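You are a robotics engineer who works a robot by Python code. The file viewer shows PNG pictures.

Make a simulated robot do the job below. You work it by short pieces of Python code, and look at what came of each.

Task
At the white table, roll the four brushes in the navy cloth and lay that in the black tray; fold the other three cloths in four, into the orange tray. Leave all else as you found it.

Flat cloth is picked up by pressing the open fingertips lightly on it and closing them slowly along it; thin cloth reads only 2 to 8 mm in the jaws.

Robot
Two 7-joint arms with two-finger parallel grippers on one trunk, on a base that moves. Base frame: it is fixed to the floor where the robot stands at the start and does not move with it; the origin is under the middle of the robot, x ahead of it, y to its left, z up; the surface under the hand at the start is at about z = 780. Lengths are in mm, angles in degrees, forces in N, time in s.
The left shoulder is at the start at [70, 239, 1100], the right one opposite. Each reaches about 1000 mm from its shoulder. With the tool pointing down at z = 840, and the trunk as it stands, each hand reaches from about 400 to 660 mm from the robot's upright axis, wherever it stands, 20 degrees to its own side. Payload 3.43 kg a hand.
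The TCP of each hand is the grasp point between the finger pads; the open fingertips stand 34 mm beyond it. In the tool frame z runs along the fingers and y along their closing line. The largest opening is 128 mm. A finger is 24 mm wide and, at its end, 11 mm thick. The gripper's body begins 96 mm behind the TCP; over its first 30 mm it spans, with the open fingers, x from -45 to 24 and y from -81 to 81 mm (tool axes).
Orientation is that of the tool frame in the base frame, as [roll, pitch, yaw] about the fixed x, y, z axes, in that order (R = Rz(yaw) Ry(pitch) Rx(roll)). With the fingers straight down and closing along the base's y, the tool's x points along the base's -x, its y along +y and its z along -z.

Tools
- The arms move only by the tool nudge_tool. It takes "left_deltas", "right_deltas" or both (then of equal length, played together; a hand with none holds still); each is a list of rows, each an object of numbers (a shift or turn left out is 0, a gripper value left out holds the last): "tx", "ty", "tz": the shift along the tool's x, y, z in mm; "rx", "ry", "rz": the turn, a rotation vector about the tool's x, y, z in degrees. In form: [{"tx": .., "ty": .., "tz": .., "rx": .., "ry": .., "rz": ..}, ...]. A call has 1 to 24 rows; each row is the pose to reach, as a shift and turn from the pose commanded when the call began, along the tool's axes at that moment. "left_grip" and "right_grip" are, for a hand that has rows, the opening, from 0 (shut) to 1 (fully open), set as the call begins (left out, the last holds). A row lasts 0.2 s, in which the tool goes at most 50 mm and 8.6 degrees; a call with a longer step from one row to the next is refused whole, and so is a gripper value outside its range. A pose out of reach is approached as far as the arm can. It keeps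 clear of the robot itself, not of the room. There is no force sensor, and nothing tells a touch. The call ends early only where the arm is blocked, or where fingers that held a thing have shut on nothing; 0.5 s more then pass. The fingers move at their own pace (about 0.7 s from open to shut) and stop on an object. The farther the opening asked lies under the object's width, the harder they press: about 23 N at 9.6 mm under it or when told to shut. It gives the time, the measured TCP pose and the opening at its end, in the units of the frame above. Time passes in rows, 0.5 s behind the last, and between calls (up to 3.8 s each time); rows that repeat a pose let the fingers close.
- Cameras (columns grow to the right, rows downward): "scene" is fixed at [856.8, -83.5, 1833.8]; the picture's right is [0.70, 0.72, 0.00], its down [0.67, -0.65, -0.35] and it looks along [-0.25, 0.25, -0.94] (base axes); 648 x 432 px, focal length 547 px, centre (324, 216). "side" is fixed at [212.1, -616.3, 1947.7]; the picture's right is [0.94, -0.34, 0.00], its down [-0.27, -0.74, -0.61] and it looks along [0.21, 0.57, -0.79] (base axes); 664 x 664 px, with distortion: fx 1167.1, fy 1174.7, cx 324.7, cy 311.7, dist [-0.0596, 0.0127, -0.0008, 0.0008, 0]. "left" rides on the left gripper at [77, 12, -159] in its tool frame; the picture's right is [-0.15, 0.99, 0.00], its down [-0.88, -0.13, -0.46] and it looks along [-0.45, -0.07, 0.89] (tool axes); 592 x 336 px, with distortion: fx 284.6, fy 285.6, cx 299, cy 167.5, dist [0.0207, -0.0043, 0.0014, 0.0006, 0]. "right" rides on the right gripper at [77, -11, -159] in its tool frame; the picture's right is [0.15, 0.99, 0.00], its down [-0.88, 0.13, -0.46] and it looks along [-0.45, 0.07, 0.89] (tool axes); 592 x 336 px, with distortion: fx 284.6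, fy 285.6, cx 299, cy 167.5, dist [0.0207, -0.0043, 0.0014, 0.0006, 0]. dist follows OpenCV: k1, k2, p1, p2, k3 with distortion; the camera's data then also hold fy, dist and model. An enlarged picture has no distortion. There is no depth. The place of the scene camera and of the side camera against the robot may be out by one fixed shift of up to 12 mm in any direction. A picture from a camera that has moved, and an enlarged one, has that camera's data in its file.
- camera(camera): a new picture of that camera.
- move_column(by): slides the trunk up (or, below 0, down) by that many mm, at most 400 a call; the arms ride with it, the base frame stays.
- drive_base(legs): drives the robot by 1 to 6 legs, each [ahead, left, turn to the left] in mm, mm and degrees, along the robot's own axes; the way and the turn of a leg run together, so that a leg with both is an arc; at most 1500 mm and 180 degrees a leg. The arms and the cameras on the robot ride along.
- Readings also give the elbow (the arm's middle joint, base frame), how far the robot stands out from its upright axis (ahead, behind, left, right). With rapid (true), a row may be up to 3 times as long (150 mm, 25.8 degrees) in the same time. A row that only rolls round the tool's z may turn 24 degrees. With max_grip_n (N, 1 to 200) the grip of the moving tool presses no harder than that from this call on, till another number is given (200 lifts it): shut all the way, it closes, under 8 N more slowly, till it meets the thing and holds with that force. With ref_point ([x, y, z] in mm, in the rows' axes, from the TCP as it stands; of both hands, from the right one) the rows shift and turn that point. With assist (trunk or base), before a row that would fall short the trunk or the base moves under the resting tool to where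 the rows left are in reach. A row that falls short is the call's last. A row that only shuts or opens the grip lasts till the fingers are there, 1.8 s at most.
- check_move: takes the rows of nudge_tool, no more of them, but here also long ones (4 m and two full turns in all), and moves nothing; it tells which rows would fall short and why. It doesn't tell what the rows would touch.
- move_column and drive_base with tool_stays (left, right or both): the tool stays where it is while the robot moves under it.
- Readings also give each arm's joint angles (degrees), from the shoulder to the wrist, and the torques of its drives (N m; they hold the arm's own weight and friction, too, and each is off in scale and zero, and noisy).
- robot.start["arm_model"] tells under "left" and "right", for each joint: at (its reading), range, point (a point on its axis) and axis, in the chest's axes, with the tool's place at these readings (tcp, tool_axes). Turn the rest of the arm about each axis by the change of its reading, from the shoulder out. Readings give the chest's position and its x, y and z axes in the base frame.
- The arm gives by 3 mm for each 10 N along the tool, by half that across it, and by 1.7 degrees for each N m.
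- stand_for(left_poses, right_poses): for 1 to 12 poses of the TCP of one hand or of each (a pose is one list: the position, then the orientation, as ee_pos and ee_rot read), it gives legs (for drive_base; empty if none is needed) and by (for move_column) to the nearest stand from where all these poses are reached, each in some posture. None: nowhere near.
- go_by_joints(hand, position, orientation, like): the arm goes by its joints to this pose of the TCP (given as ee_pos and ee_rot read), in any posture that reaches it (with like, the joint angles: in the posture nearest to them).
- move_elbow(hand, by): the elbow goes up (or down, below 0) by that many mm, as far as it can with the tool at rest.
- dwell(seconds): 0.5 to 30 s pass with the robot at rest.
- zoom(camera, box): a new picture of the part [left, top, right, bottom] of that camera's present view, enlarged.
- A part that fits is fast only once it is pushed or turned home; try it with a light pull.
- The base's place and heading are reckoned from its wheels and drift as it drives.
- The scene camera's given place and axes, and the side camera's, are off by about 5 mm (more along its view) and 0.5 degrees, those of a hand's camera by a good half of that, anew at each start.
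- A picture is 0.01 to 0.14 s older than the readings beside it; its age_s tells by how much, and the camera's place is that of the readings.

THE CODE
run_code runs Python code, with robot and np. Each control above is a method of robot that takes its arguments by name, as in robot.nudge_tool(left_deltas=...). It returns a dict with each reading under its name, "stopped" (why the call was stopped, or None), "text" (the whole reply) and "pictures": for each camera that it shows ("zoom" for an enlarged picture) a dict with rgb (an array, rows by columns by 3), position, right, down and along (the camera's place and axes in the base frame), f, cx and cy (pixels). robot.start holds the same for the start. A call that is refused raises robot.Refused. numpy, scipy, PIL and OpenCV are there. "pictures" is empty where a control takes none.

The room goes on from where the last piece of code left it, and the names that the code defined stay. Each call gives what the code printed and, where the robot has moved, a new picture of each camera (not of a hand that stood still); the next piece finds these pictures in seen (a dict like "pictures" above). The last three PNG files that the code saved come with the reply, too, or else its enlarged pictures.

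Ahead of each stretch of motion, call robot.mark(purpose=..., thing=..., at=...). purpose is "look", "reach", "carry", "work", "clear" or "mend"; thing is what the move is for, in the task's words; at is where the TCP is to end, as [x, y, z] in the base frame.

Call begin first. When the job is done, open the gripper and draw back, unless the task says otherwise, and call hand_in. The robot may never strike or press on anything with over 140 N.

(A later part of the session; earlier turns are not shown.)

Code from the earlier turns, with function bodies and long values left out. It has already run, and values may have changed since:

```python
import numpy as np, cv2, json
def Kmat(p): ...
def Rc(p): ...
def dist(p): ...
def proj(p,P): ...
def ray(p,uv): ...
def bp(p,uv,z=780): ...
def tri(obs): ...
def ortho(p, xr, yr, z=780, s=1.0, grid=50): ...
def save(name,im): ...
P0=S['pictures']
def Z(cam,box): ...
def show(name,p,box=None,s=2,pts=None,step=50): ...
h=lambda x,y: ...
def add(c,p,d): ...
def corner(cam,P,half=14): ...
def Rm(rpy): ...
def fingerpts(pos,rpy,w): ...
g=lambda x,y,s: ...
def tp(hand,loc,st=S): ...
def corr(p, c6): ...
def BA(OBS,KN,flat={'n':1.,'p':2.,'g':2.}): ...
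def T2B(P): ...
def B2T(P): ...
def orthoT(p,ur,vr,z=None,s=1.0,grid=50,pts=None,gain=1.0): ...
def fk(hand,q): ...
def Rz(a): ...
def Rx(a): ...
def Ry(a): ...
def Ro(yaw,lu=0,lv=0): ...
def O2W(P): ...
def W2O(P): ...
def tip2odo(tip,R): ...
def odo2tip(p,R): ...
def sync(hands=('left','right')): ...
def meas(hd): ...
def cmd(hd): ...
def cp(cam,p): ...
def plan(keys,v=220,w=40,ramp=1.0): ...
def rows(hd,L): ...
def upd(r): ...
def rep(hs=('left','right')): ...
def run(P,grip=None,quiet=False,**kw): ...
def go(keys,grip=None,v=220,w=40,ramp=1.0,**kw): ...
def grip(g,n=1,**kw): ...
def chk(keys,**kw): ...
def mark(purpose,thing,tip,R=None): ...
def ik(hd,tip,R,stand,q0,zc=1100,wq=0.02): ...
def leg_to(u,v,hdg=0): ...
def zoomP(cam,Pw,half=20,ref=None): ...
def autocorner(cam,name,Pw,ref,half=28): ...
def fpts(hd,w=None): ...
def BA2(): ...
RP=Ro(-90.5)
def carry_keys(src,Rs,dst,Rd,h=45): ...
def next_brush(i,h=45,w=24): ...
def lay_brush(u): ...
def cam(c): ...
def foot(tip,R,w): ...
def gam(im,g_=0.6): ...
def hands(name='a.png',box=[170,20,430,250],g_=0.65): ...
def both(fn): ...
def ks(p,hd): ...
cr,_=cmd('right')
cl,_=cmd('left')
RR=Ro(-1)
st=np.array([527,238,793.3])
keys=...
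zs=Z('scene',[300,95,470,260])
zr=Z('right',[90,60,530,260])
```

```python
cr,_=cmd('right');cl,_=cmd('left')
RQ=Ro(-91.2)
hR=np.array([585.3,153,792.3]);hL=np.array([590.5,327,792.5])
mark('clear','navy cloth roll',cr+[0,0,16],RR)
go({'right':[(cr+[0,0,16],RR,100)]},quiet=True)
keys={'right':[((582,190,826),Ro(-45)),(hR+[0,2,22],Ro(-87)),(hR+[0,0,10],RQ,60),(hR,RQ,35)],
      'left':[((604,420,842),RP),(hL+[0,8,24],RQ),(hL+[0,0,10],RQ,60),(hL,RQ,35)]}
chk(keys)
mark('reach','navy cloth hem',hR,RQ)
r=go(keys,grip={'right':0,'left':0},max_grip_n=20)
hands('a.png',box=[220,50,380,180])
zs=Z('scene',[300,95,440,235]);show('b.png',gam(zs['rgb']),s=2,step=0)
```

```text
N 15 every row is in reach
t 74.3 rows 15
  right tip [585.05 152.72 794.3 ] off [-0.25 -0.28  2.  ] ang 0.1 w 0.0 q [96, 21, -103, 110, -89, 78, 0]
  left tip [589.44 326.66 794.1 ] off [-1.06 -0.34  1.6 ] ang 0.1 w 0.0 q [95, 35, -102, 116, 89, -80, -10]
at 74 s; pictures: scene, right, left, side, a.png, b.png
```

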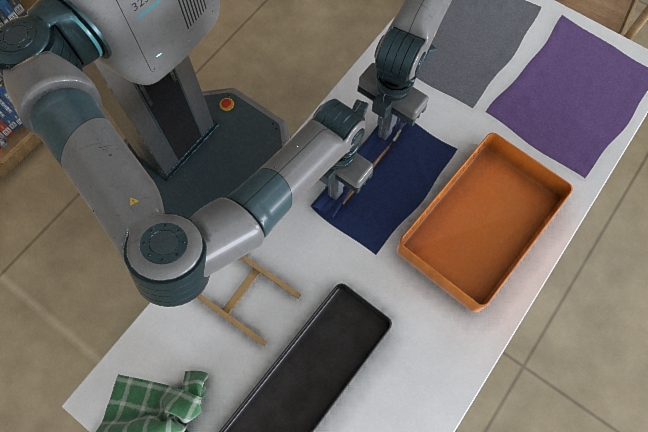

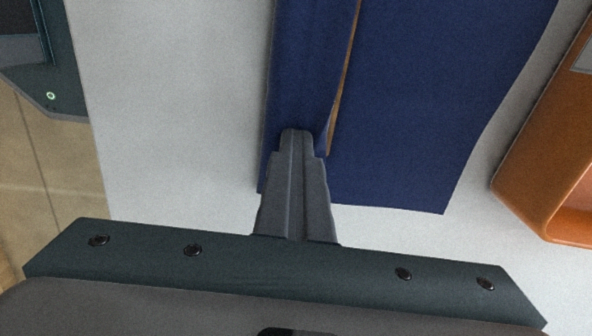

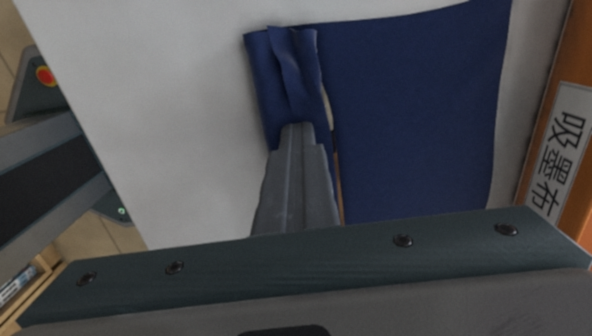

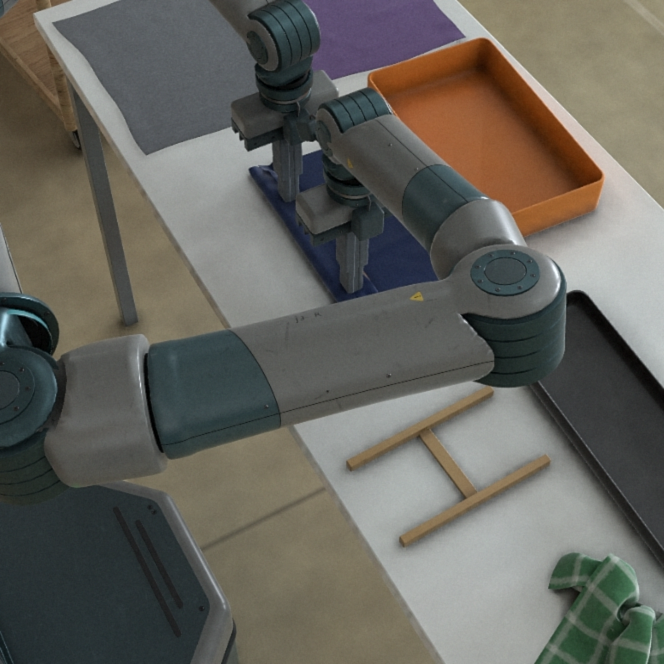

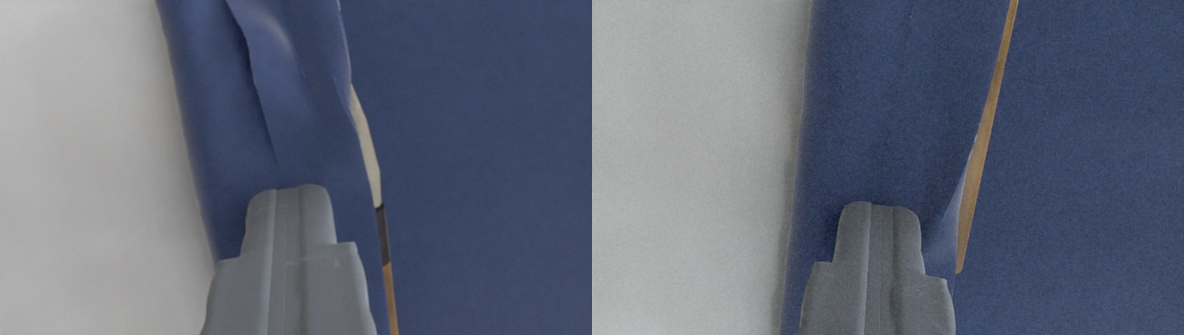

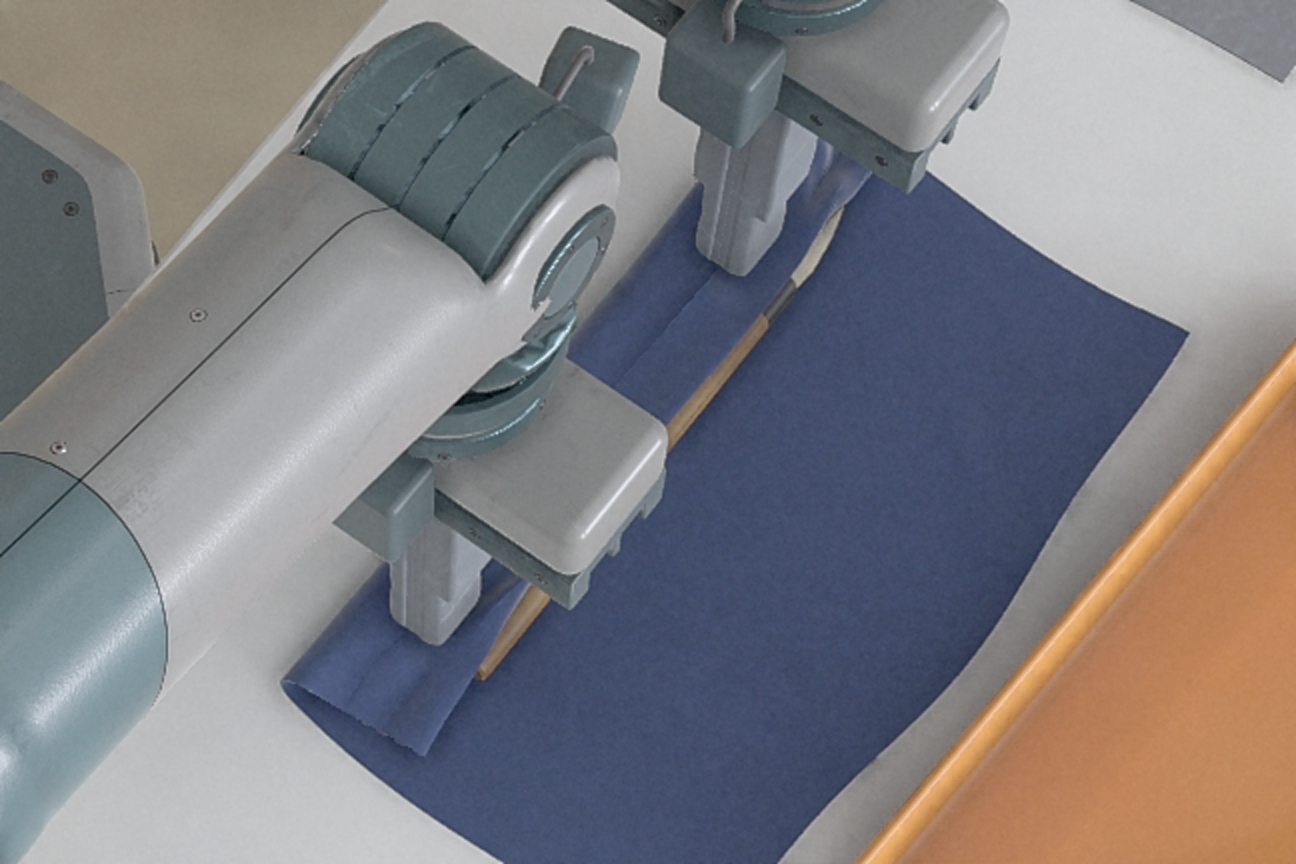

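```python
mark('work','navy cloth hem',hR,RQ)
r=grip({'right':44,'left':44},max_grip_n=30)
hands('a.png',box=[200,30,400,190])
zs=Z('scene',[300,95,440,235]);show('b.png',gam(zs['rgb']),s=2,step=0)
save('c.png',orthoT(cp('scene',zs),(510,770),(80,420),z=790,s=3.5,gain=1.7,grid=25))
```

```text
t 74.8 rows 1
  right tip [584.21 153.17 794.2 ] off [-1.09  0.17  1.9 ] ang 0.2 w 43.5 q [96, 21, -103, 111, -89, 78, 0]
  left tip [589.49 326.29 794.4 ] off [-1.01 -0.71  1.9 ] ang 0.1 w 44.2 q [95, 35, -102, 116, 90, -80, -10]
at 75 s; pictures: scene, right, left, side, a.png, b.png, c.png
```

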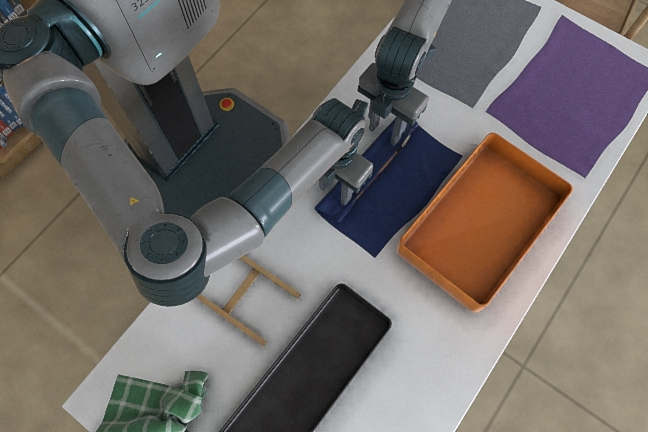

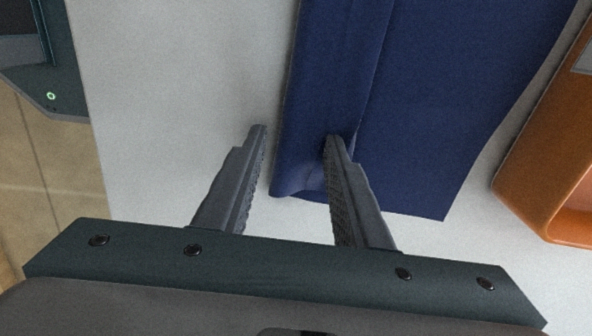

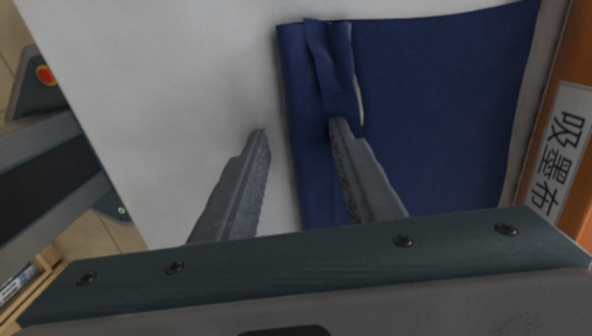

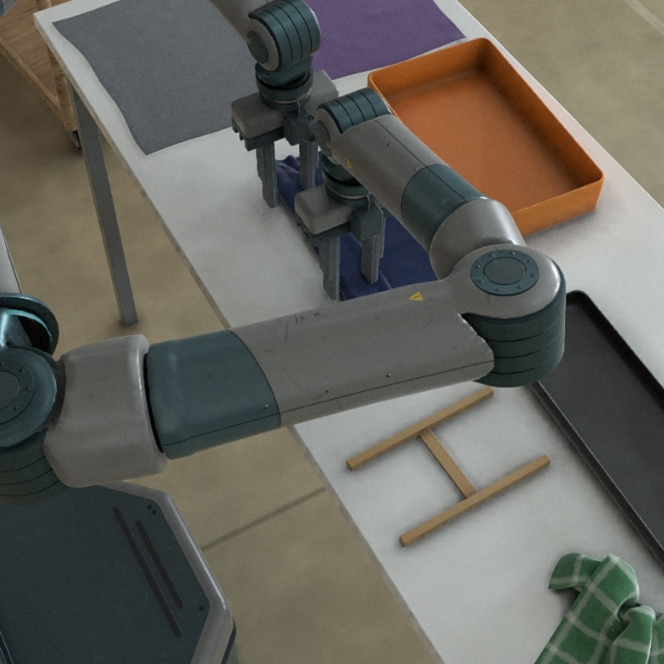

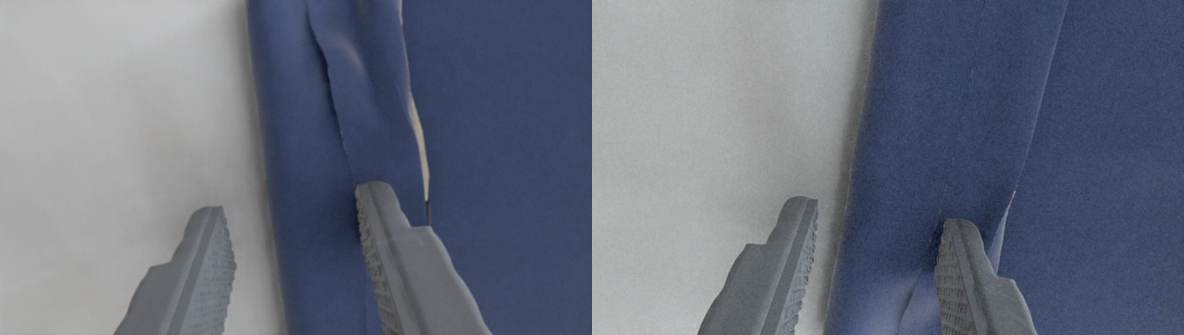

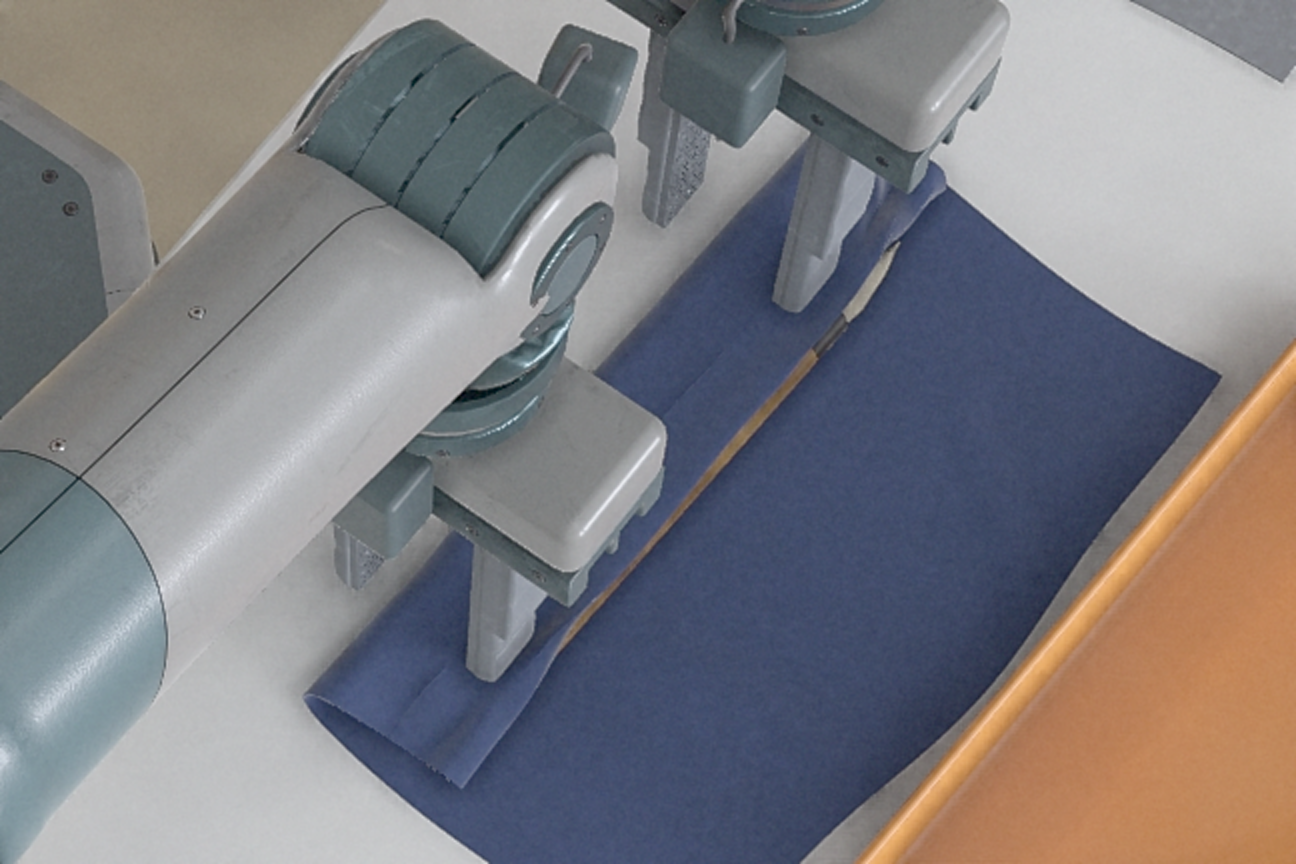

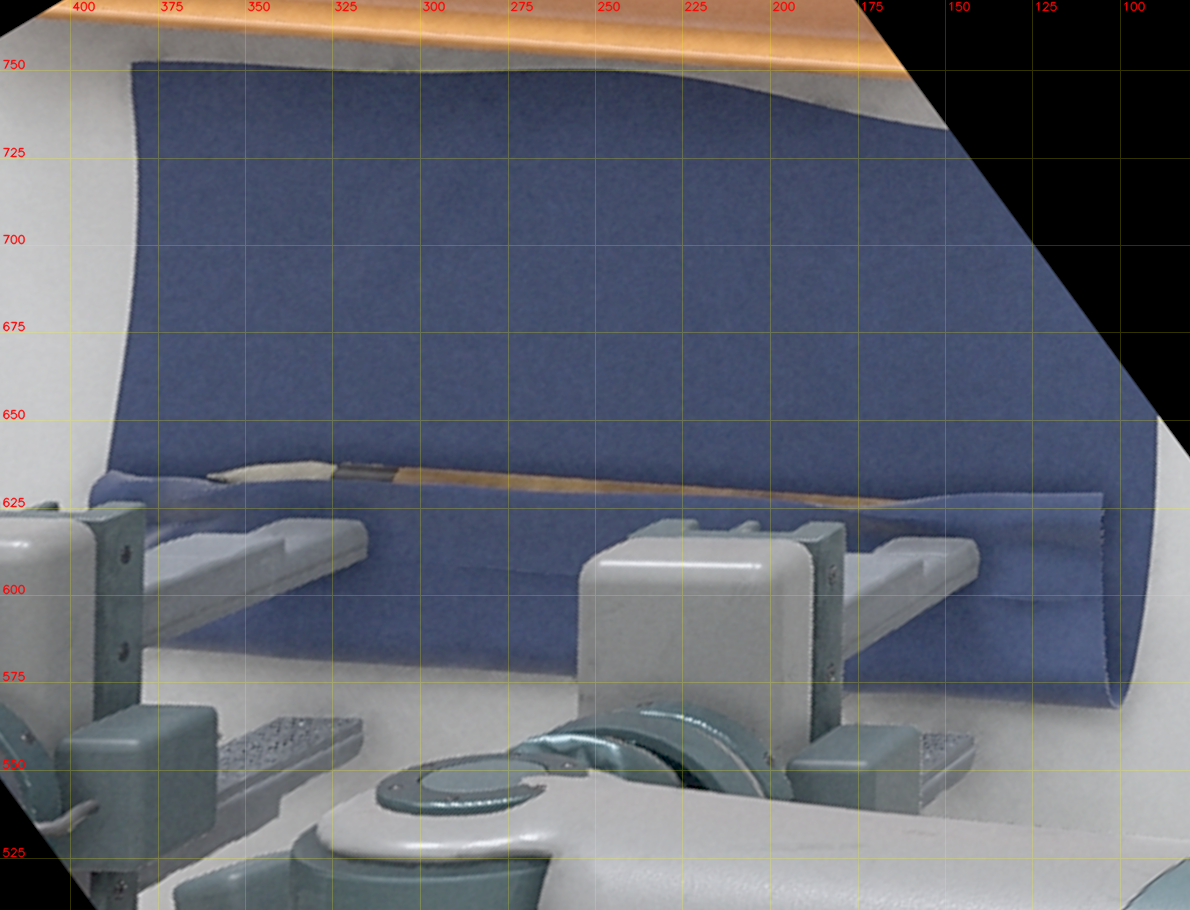

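```python
cr,_=cmd('right');cl,_=cmd('left')
RE=Ro(-93)
eR=np.array([716.5,148,778.6]);eL=np.array([733.5,347,778.8])
mark('reach','navy cloth far edge',eR,RE)
go({'right':[(cr+[0,0,16],RQ,100)],'left':[(cl+[0,0,16],RQ,100)]},quiet=True)
keys={'right':[((650,150,820),RE),(eR+[-2,0,20],RE,120)],'left':[((660,338,820),RE),(eL+[-2,0,20],RE,120)]}
r=go(keys,grip={'right':24,'left':24})
zl=Z('left',[120,0,480,204]);zr=Z('right',[120,0,480,204])
save('a.png',np.hstack([orthoT(cp('left',zl),(600,790),(280,420),z=781,s=4,gain=1.3,grid=25,pts=foot(eL,RE,24)),orthoT(cp('right',zr),(600,790),(80,230),z=781,s=4,gain=1.3,grid=25,pts=foot(eR,RE,24))]))
```

```text
t 77.8 rows 6
  right tip [713.54 147.61 799.4 ] off [-0.96 -0.39  0.8 ] ang 0.2 w 24.5 q [95, 17, -102, 85, -85, 80, -20]
  left tip [730.32 346.99 799.8 ] off [-1.18 -0.01  1.  ] ang 0.2 w 24.4 q [94, 30, -100, 88, 94, -82, -35]
at 78 s; pictures: scene, right, left, side, a.png
```

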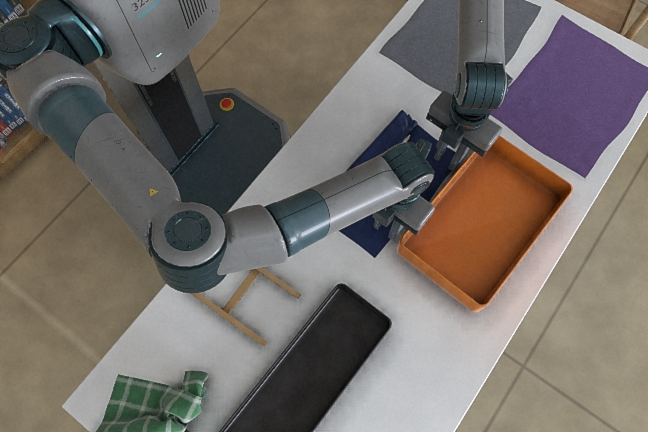

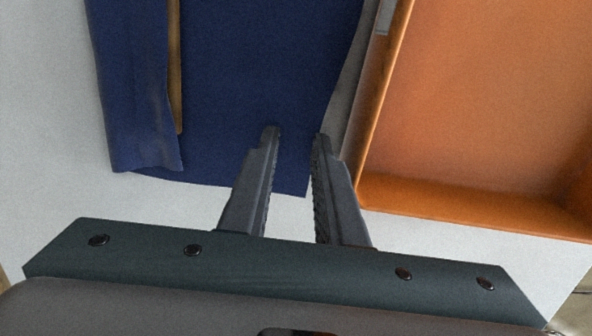

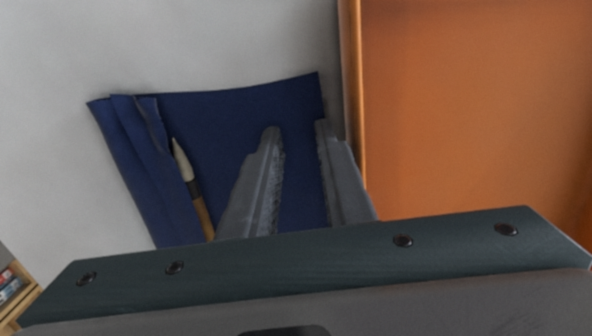

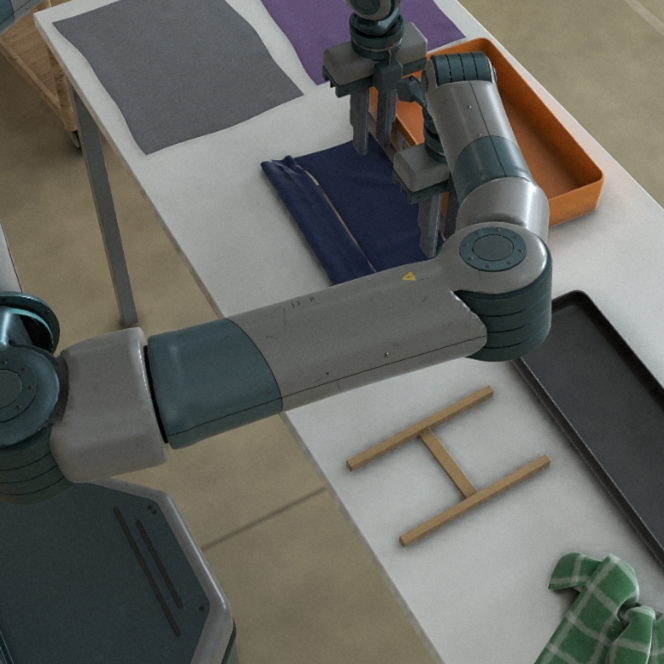

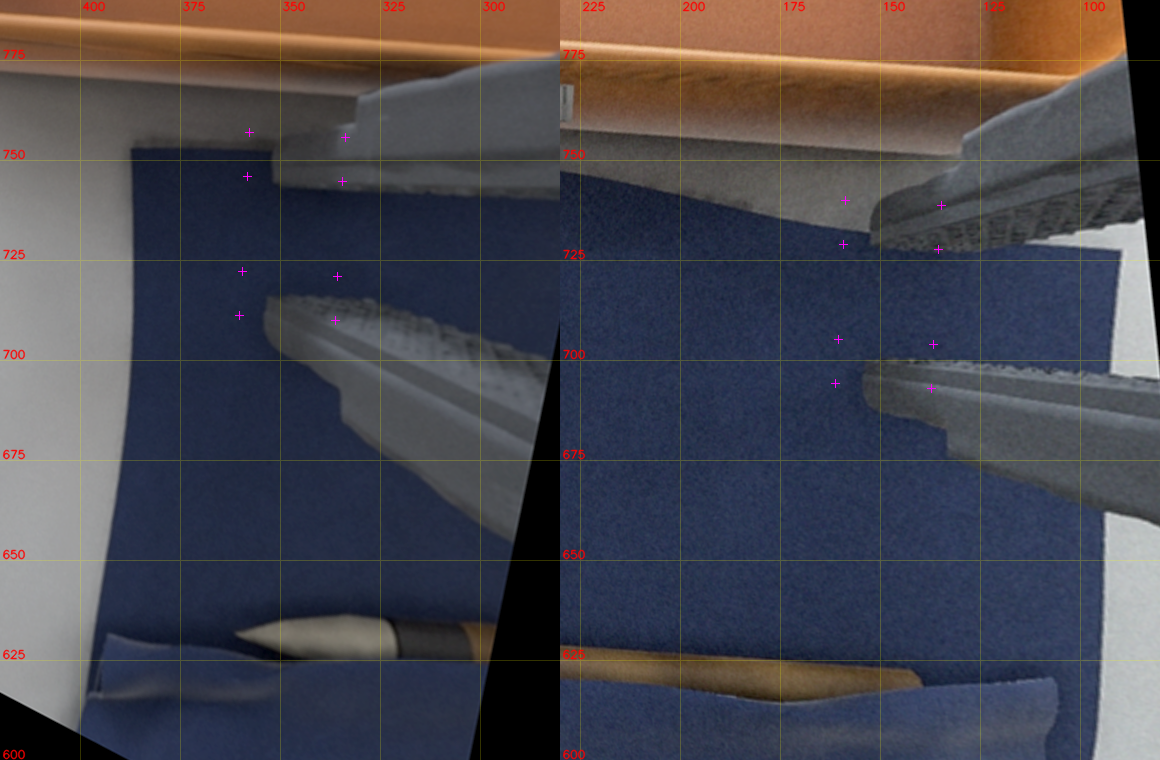

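```python
eR=np.array([715.5,148,778.4]);eL=np.array([735.5,347,778.6])
r=go({'right':[(eR+[0,0,10],RE,60),(eR,RE,40)],'left':[(eL+[0,0,10],RE,60),(eL,RE,40)]})
r=grip({'right':0,'left':0},max_grip_n=20)
hands('a.png',box=[120,10,420,230])
zl=Z('left',[60,0,420,204]);zr=Z('right',[60,0,420,204])
save('b.png',np.hstack([orthoT(cp('left',zl),(570,770),(280,420),z=788,s=4,gain=1.5,grid=25),orthoT(cp('right',zr),(570,770),(80,230),z=788,s=4,gain=1.5,grid=25)]))
```

```text
t 79.0 rows 4
  right tip [714.87 147.9  781.4 ] off [-0.63 -0.1   3.  ] ang 0.2 w 24.5 q [93, 16, -102, 84, -86, 79, -21]
  left tip [734.93 346.6  781.3 ] off [-0.57 -0.4   2.7 ] ang 0.0 w 24.4 q [92, 29, -101, 86, 92, -80, -36]
t 79.9 rows 1
  right tip [715.21 148.08 781.4 ] off [-0.29  0.08  3.  ] ang 0.3 w 1.8 q [93, 16, -102, 84, -86, 79, -20]
  left tip [734.86 346.61 781.2 ] off [-0.64 -0.39  2.6 ] ang 0.3 w 1.8 q [92, 29, -101, 87, 92, -80, -36]
at 80 s; pictures: scene, right, left, side, a.png, b.png
```

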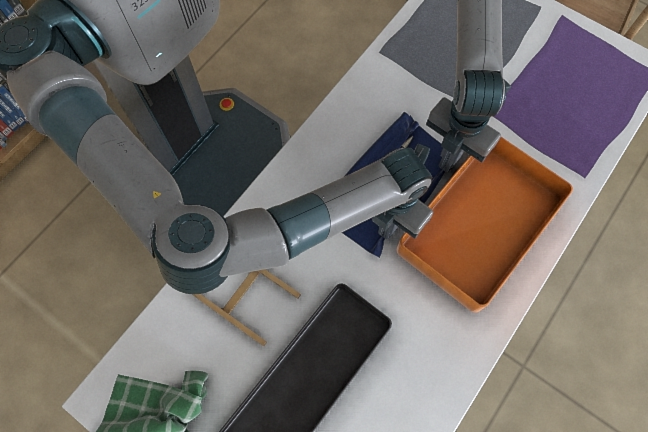

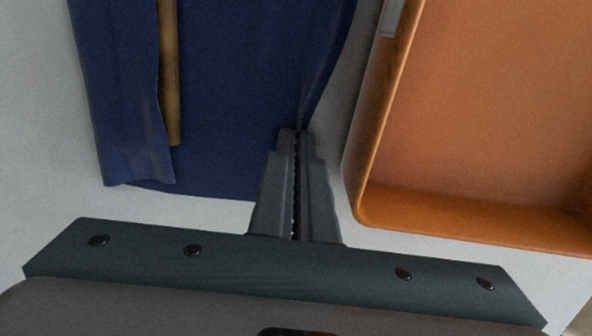

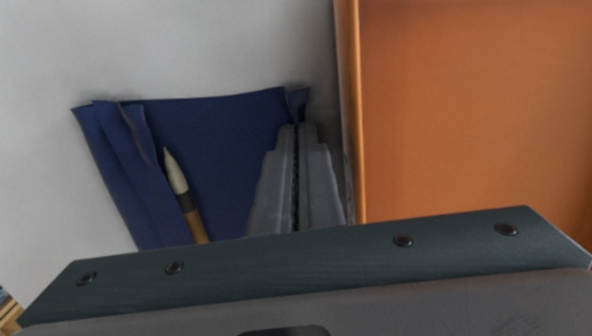

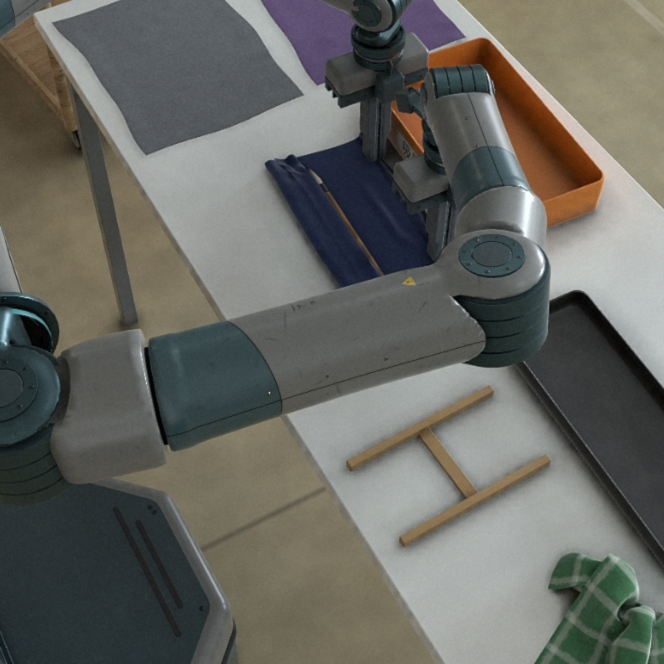

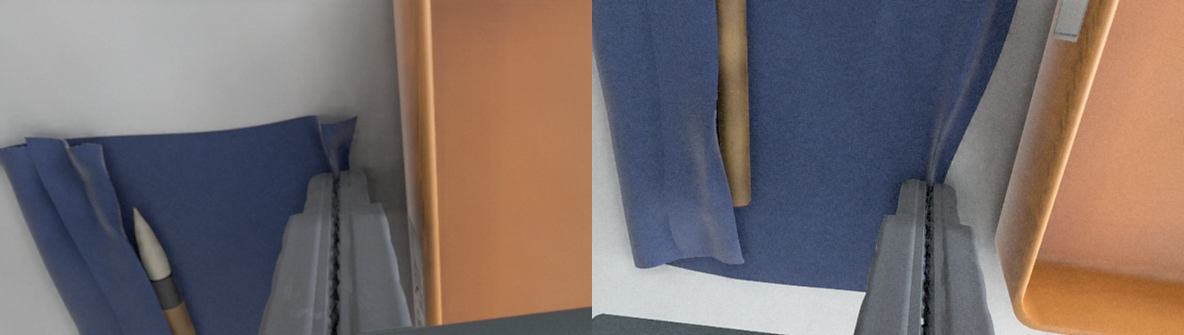

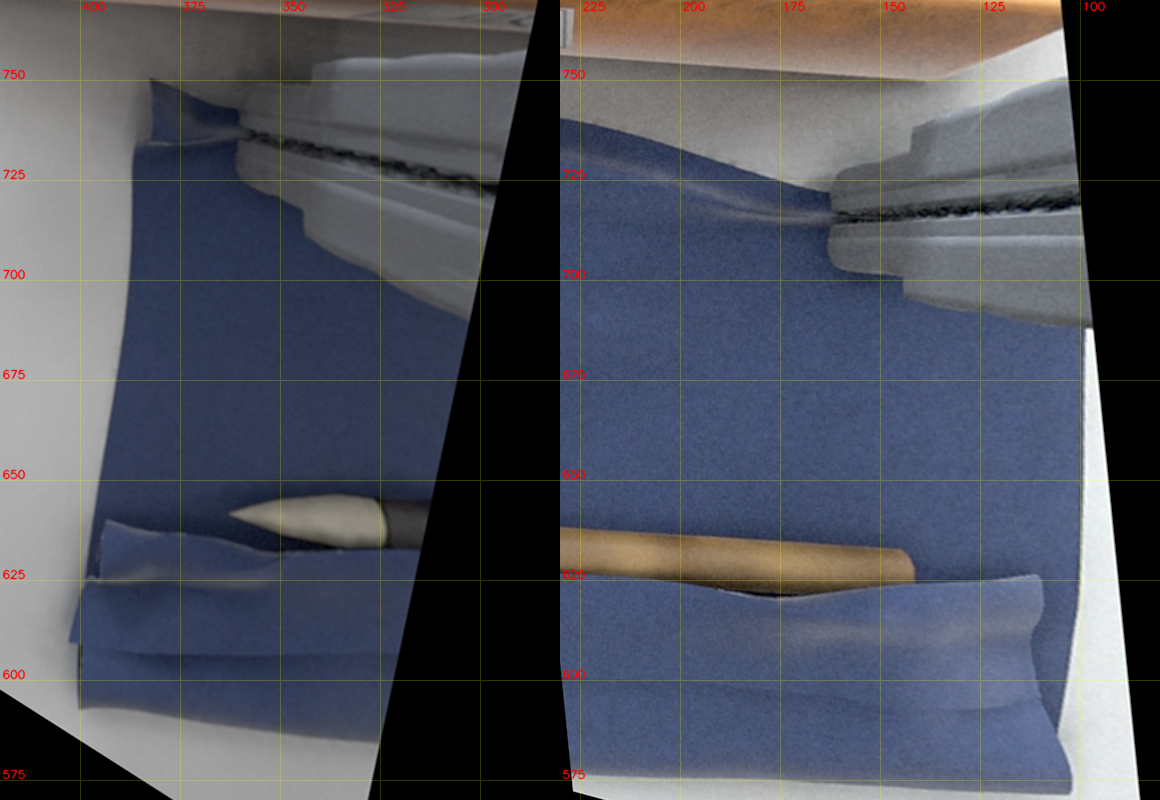

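```python
def invol(uf,L,v,R,slack=2.0,r_=7.0):
    out=[]
    for ph in (22,45,68,90,112,135,155,172):
        a=np.radians(ph);l=L-r_*a-slack*np.sin(a/1.0)**0.5
        out.append(((uf+r_*np.sin(a)+l*np.cos(a),v,787.6-r_*np.cos(a)+l*np.sin(a)),R,110 if ph<150 else 70))
    out.append(((uf-(L-22.5),v,796),R,50))
    return out
keys={'right':invol(627,87,148,RE),'left':invol(640.5,93.5,346,RE)}
print([np.round(k[0]) for k in keys['right']])
mark('work','navy cloth',keys['right'][-1][0],RE)
r=go(keys)
hands('a.png',box=[170,10,470,230])
zs=Z('scene',[295,100,435,240]);show('b.png',gam(zs['rgb']),s=2,step=0)
```

```text
[array([707., 148., 812.]), array([688., 148., 839.]), array([662., 148., 856.]), array([634., 148., 862.]), array([607., 148., 856.]), array([583., 148., 841.]), array([569., 148., 822.]), array([563., 148., 804.]), array([562., 148., 796.])]
t 83.6 rows 15
  right tip [561.58 148.11 796.5 ] off [-0.92  0.11  0.5 ] ang 0.2 w 1.8 q [96, 22, -103, 115, -90, 78, 5]
  left tip [568.48 345.58 796.8 ] off [-1.02 -0.42  0.8 ] ang 0.2 w 1.8 q [95, 39, -102, 121, 89, -80, -11]
at 84 s; pictures: scene, right, left, side, a.png, b.png
```

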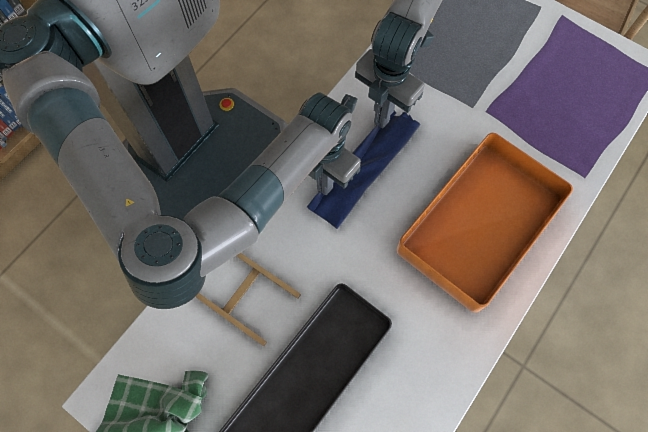

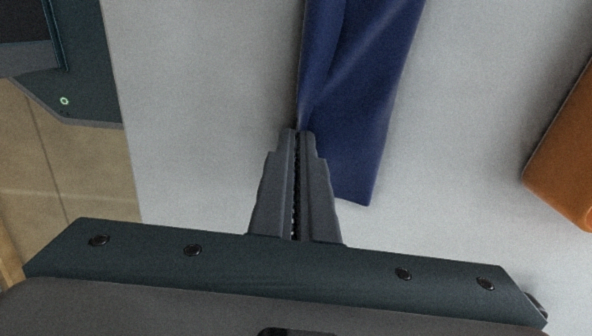

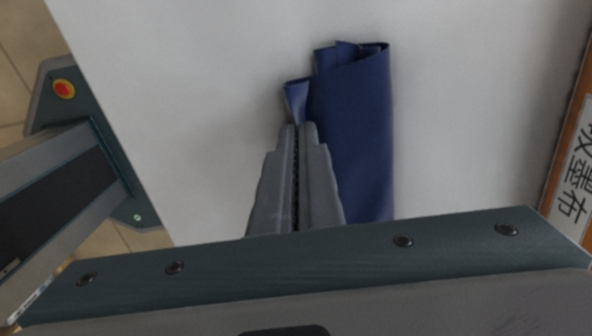

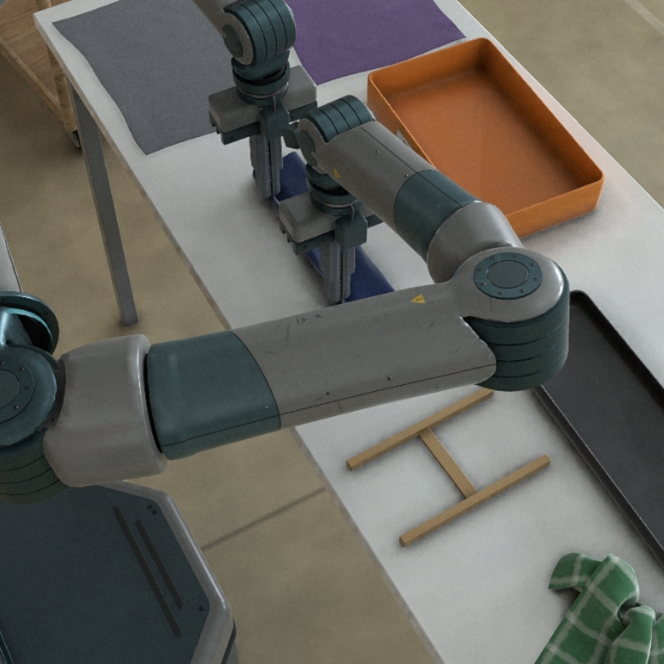

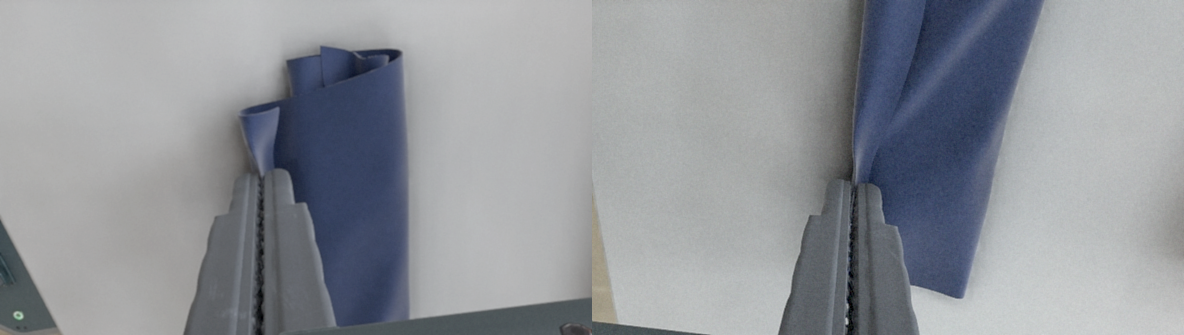

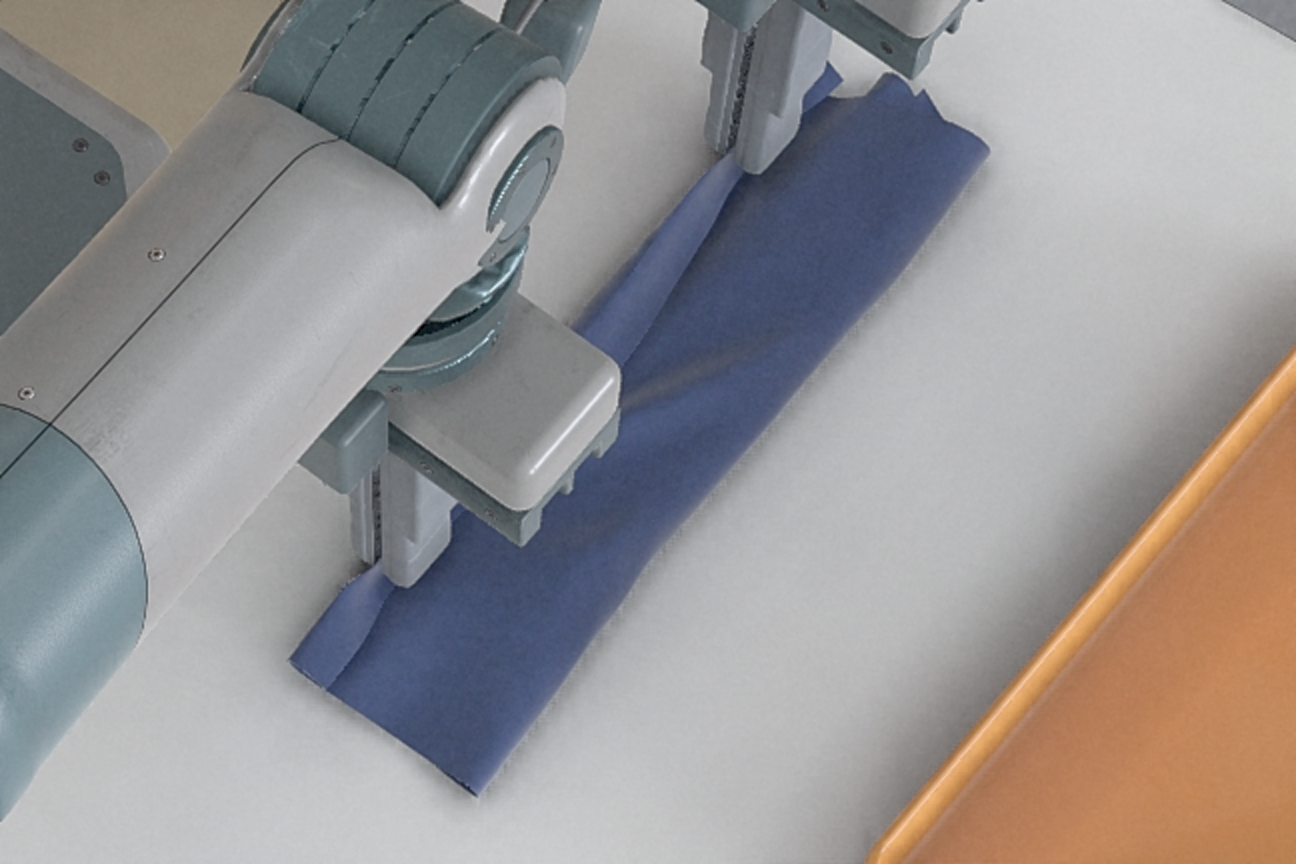

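```python
cr,_=cmd('right');cl,_=cmd('left')
mark('clear','navy cloth',cr+[-6,0,22],RE)
grip({'right':18,'left':18})
r=go({'right':[(cr+[-5,0,12],RE,100),(cr+[8,22,38],RE),((600,225,838),RE),((609,246,828),RE)],
      'left':[(cl+[-5,0,12],RE,100),(cl+[8,35,40],RE),((600,455,855),RP),((610,480,860),RP)]},grip={'right':62,'left':40})
zr=Z('right',[120,0,480,230]);zs=Z('scene',[295,100,435,240])
save('a.png',orthoT(cp('right',zr),(520,670),(130,350),z=788,s=5,gain=1.6,grid=25))
show('b.png',gam(zs['rgb']),s=2,step=0)
save('c.png',orthoT(cp('scene',zs),(520,670),(80,420),z=788,s=3.5,gain=1.7,grid=25))
```

```text
t 84.1 rows 1
  right tip [561.64 147.84 796.6 ] off [-0.86 -0.16  0.6 ] ang 0.2 w 17.8 q [96, 22, -103, 115, -89, 78, 5]
  left tip [568.5  345.46 796.8 ] off [-1.   -0.54  0.8 ] ang 0.2 w 17.8 q [95, 39, -102, 121, 89, -80, -11]
t 86.1 rows 6
  right tip [608.2  245.65 828.9 ] off [-0.8  -0.35  0.9 ] ang 0.2 w 62.4 q [98, 9, -100, 97, -83, 80, 0]
  left tip [608.53 480.24 860.6 ] off [-1.47  0.24  0.6 ] ang 0.0 w 39.8 q [102, 54, -100, 114, 96, -86, -30]
at 86 s; pictures: scene, right, left, side, a.png, b.png, c.png
```

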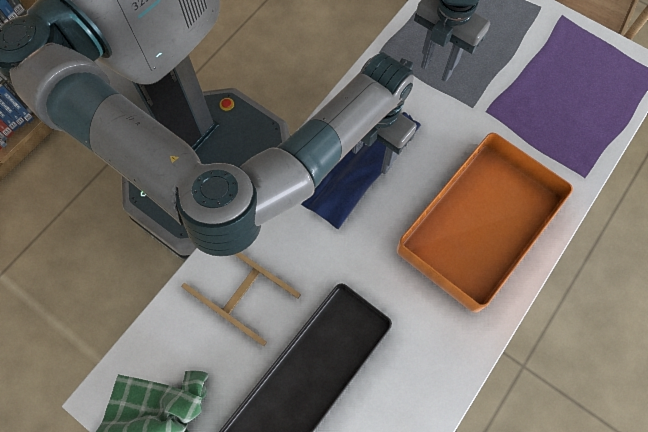

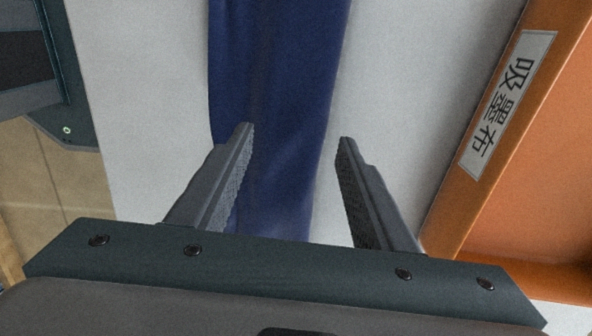

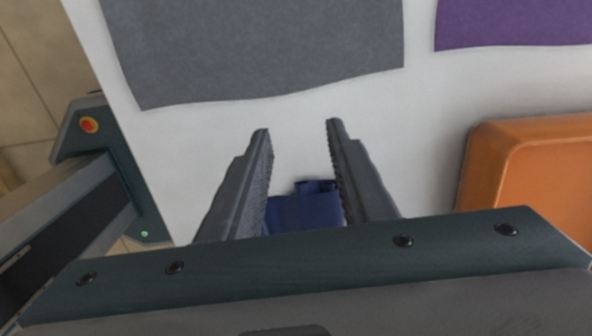

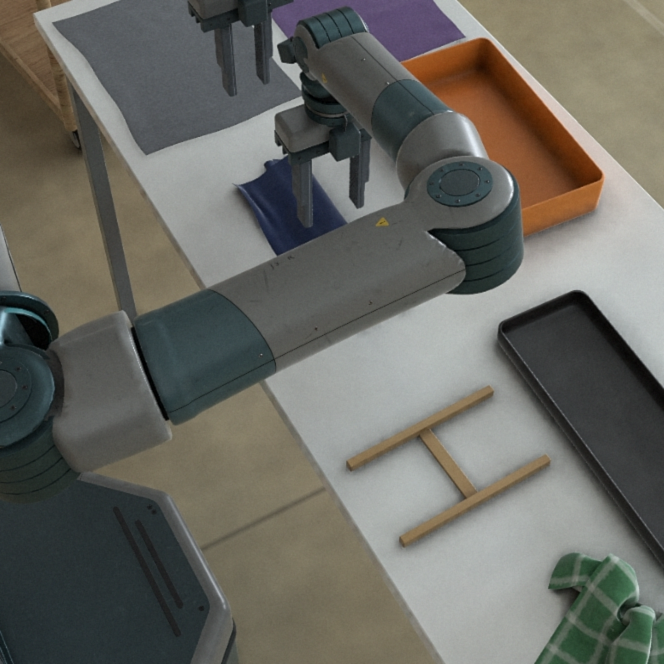

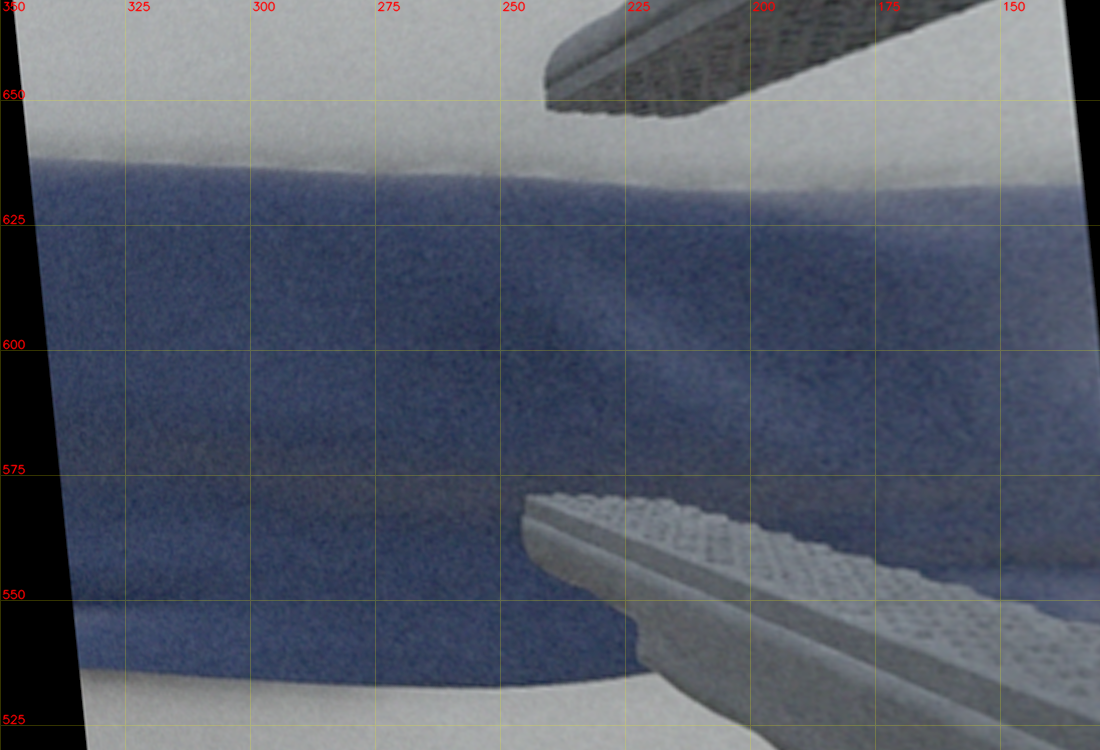

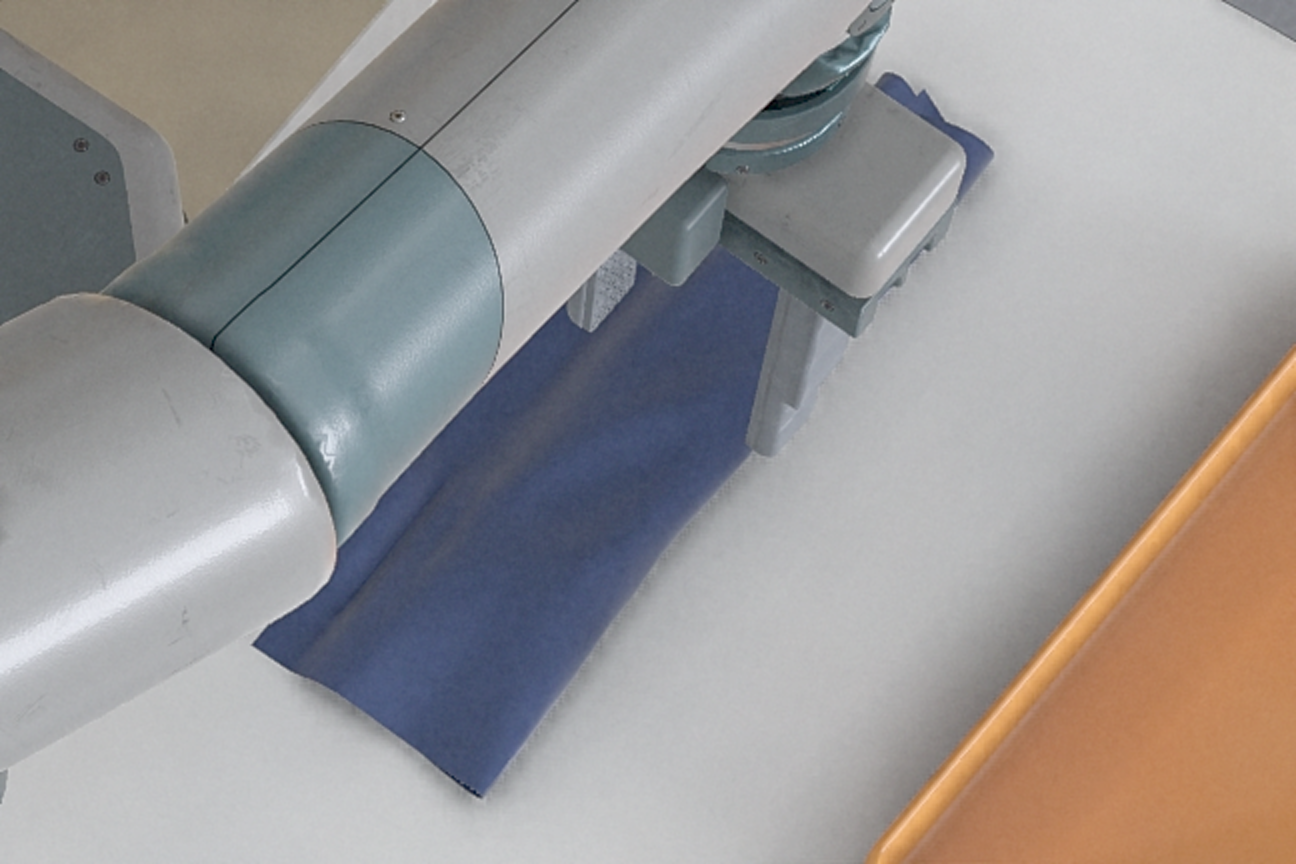

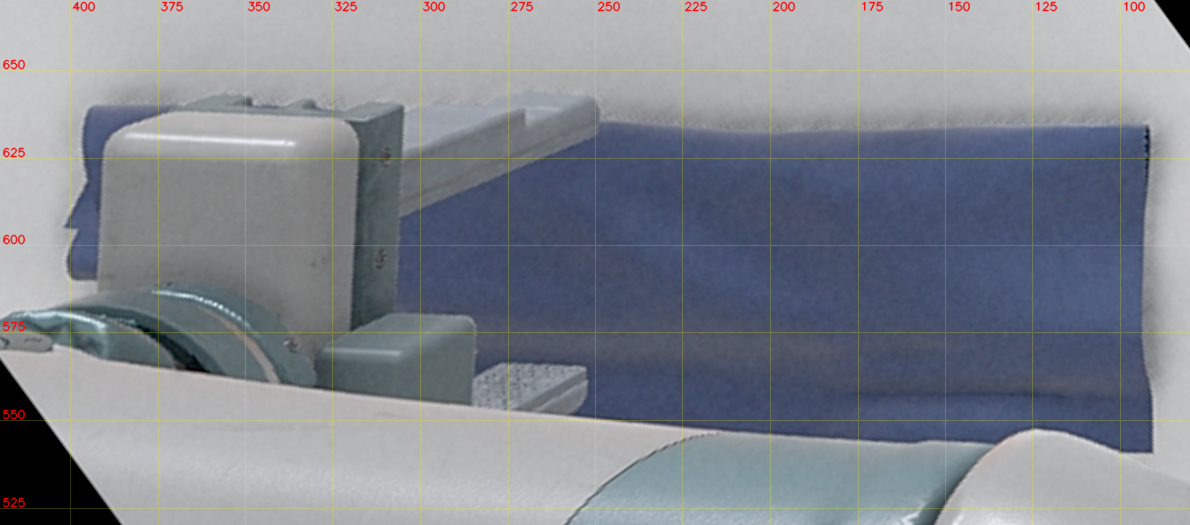

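```python
RG=Ro(-92.3)
gp=np.array([607,247,781.8])
mark('reach','navy cloth roll',gp,RG)
r=go({'right':[(gp+[0,0,20],RG,90),(gp,RG,45)]},grip=65)
za=Z('right',[150,0,450,230])
r=grip({'right':0},max_grip_n=22)
zb_=Z('right',[150,0,450,230])
save('a.png',np.hstack([gam(za['rgb']),gam(zb_['rgb'])]))
zs=Z('scene',[295,100,435,240]);show('b.png',gam(zs['rgb']),s=2,step=0)
```

```text
t 87.5 rows 5
  right tip [606.41 247.61 782.9 ] off [-0.59  0.61  1.1 ] ang 0.2 w 65.5 q [94, 8, -102, 97, -87, 78, 0]
t 88.6 rows 1
  right tip [606.29 247.52 784.6 ] off [-0.71  0.52  2.8 ] ang 0.1 w 15.4 q [94, 8, -102, 97, -88, 78, 0]
at 89 s; pictures: scene, right, side, a.png, b.png
```

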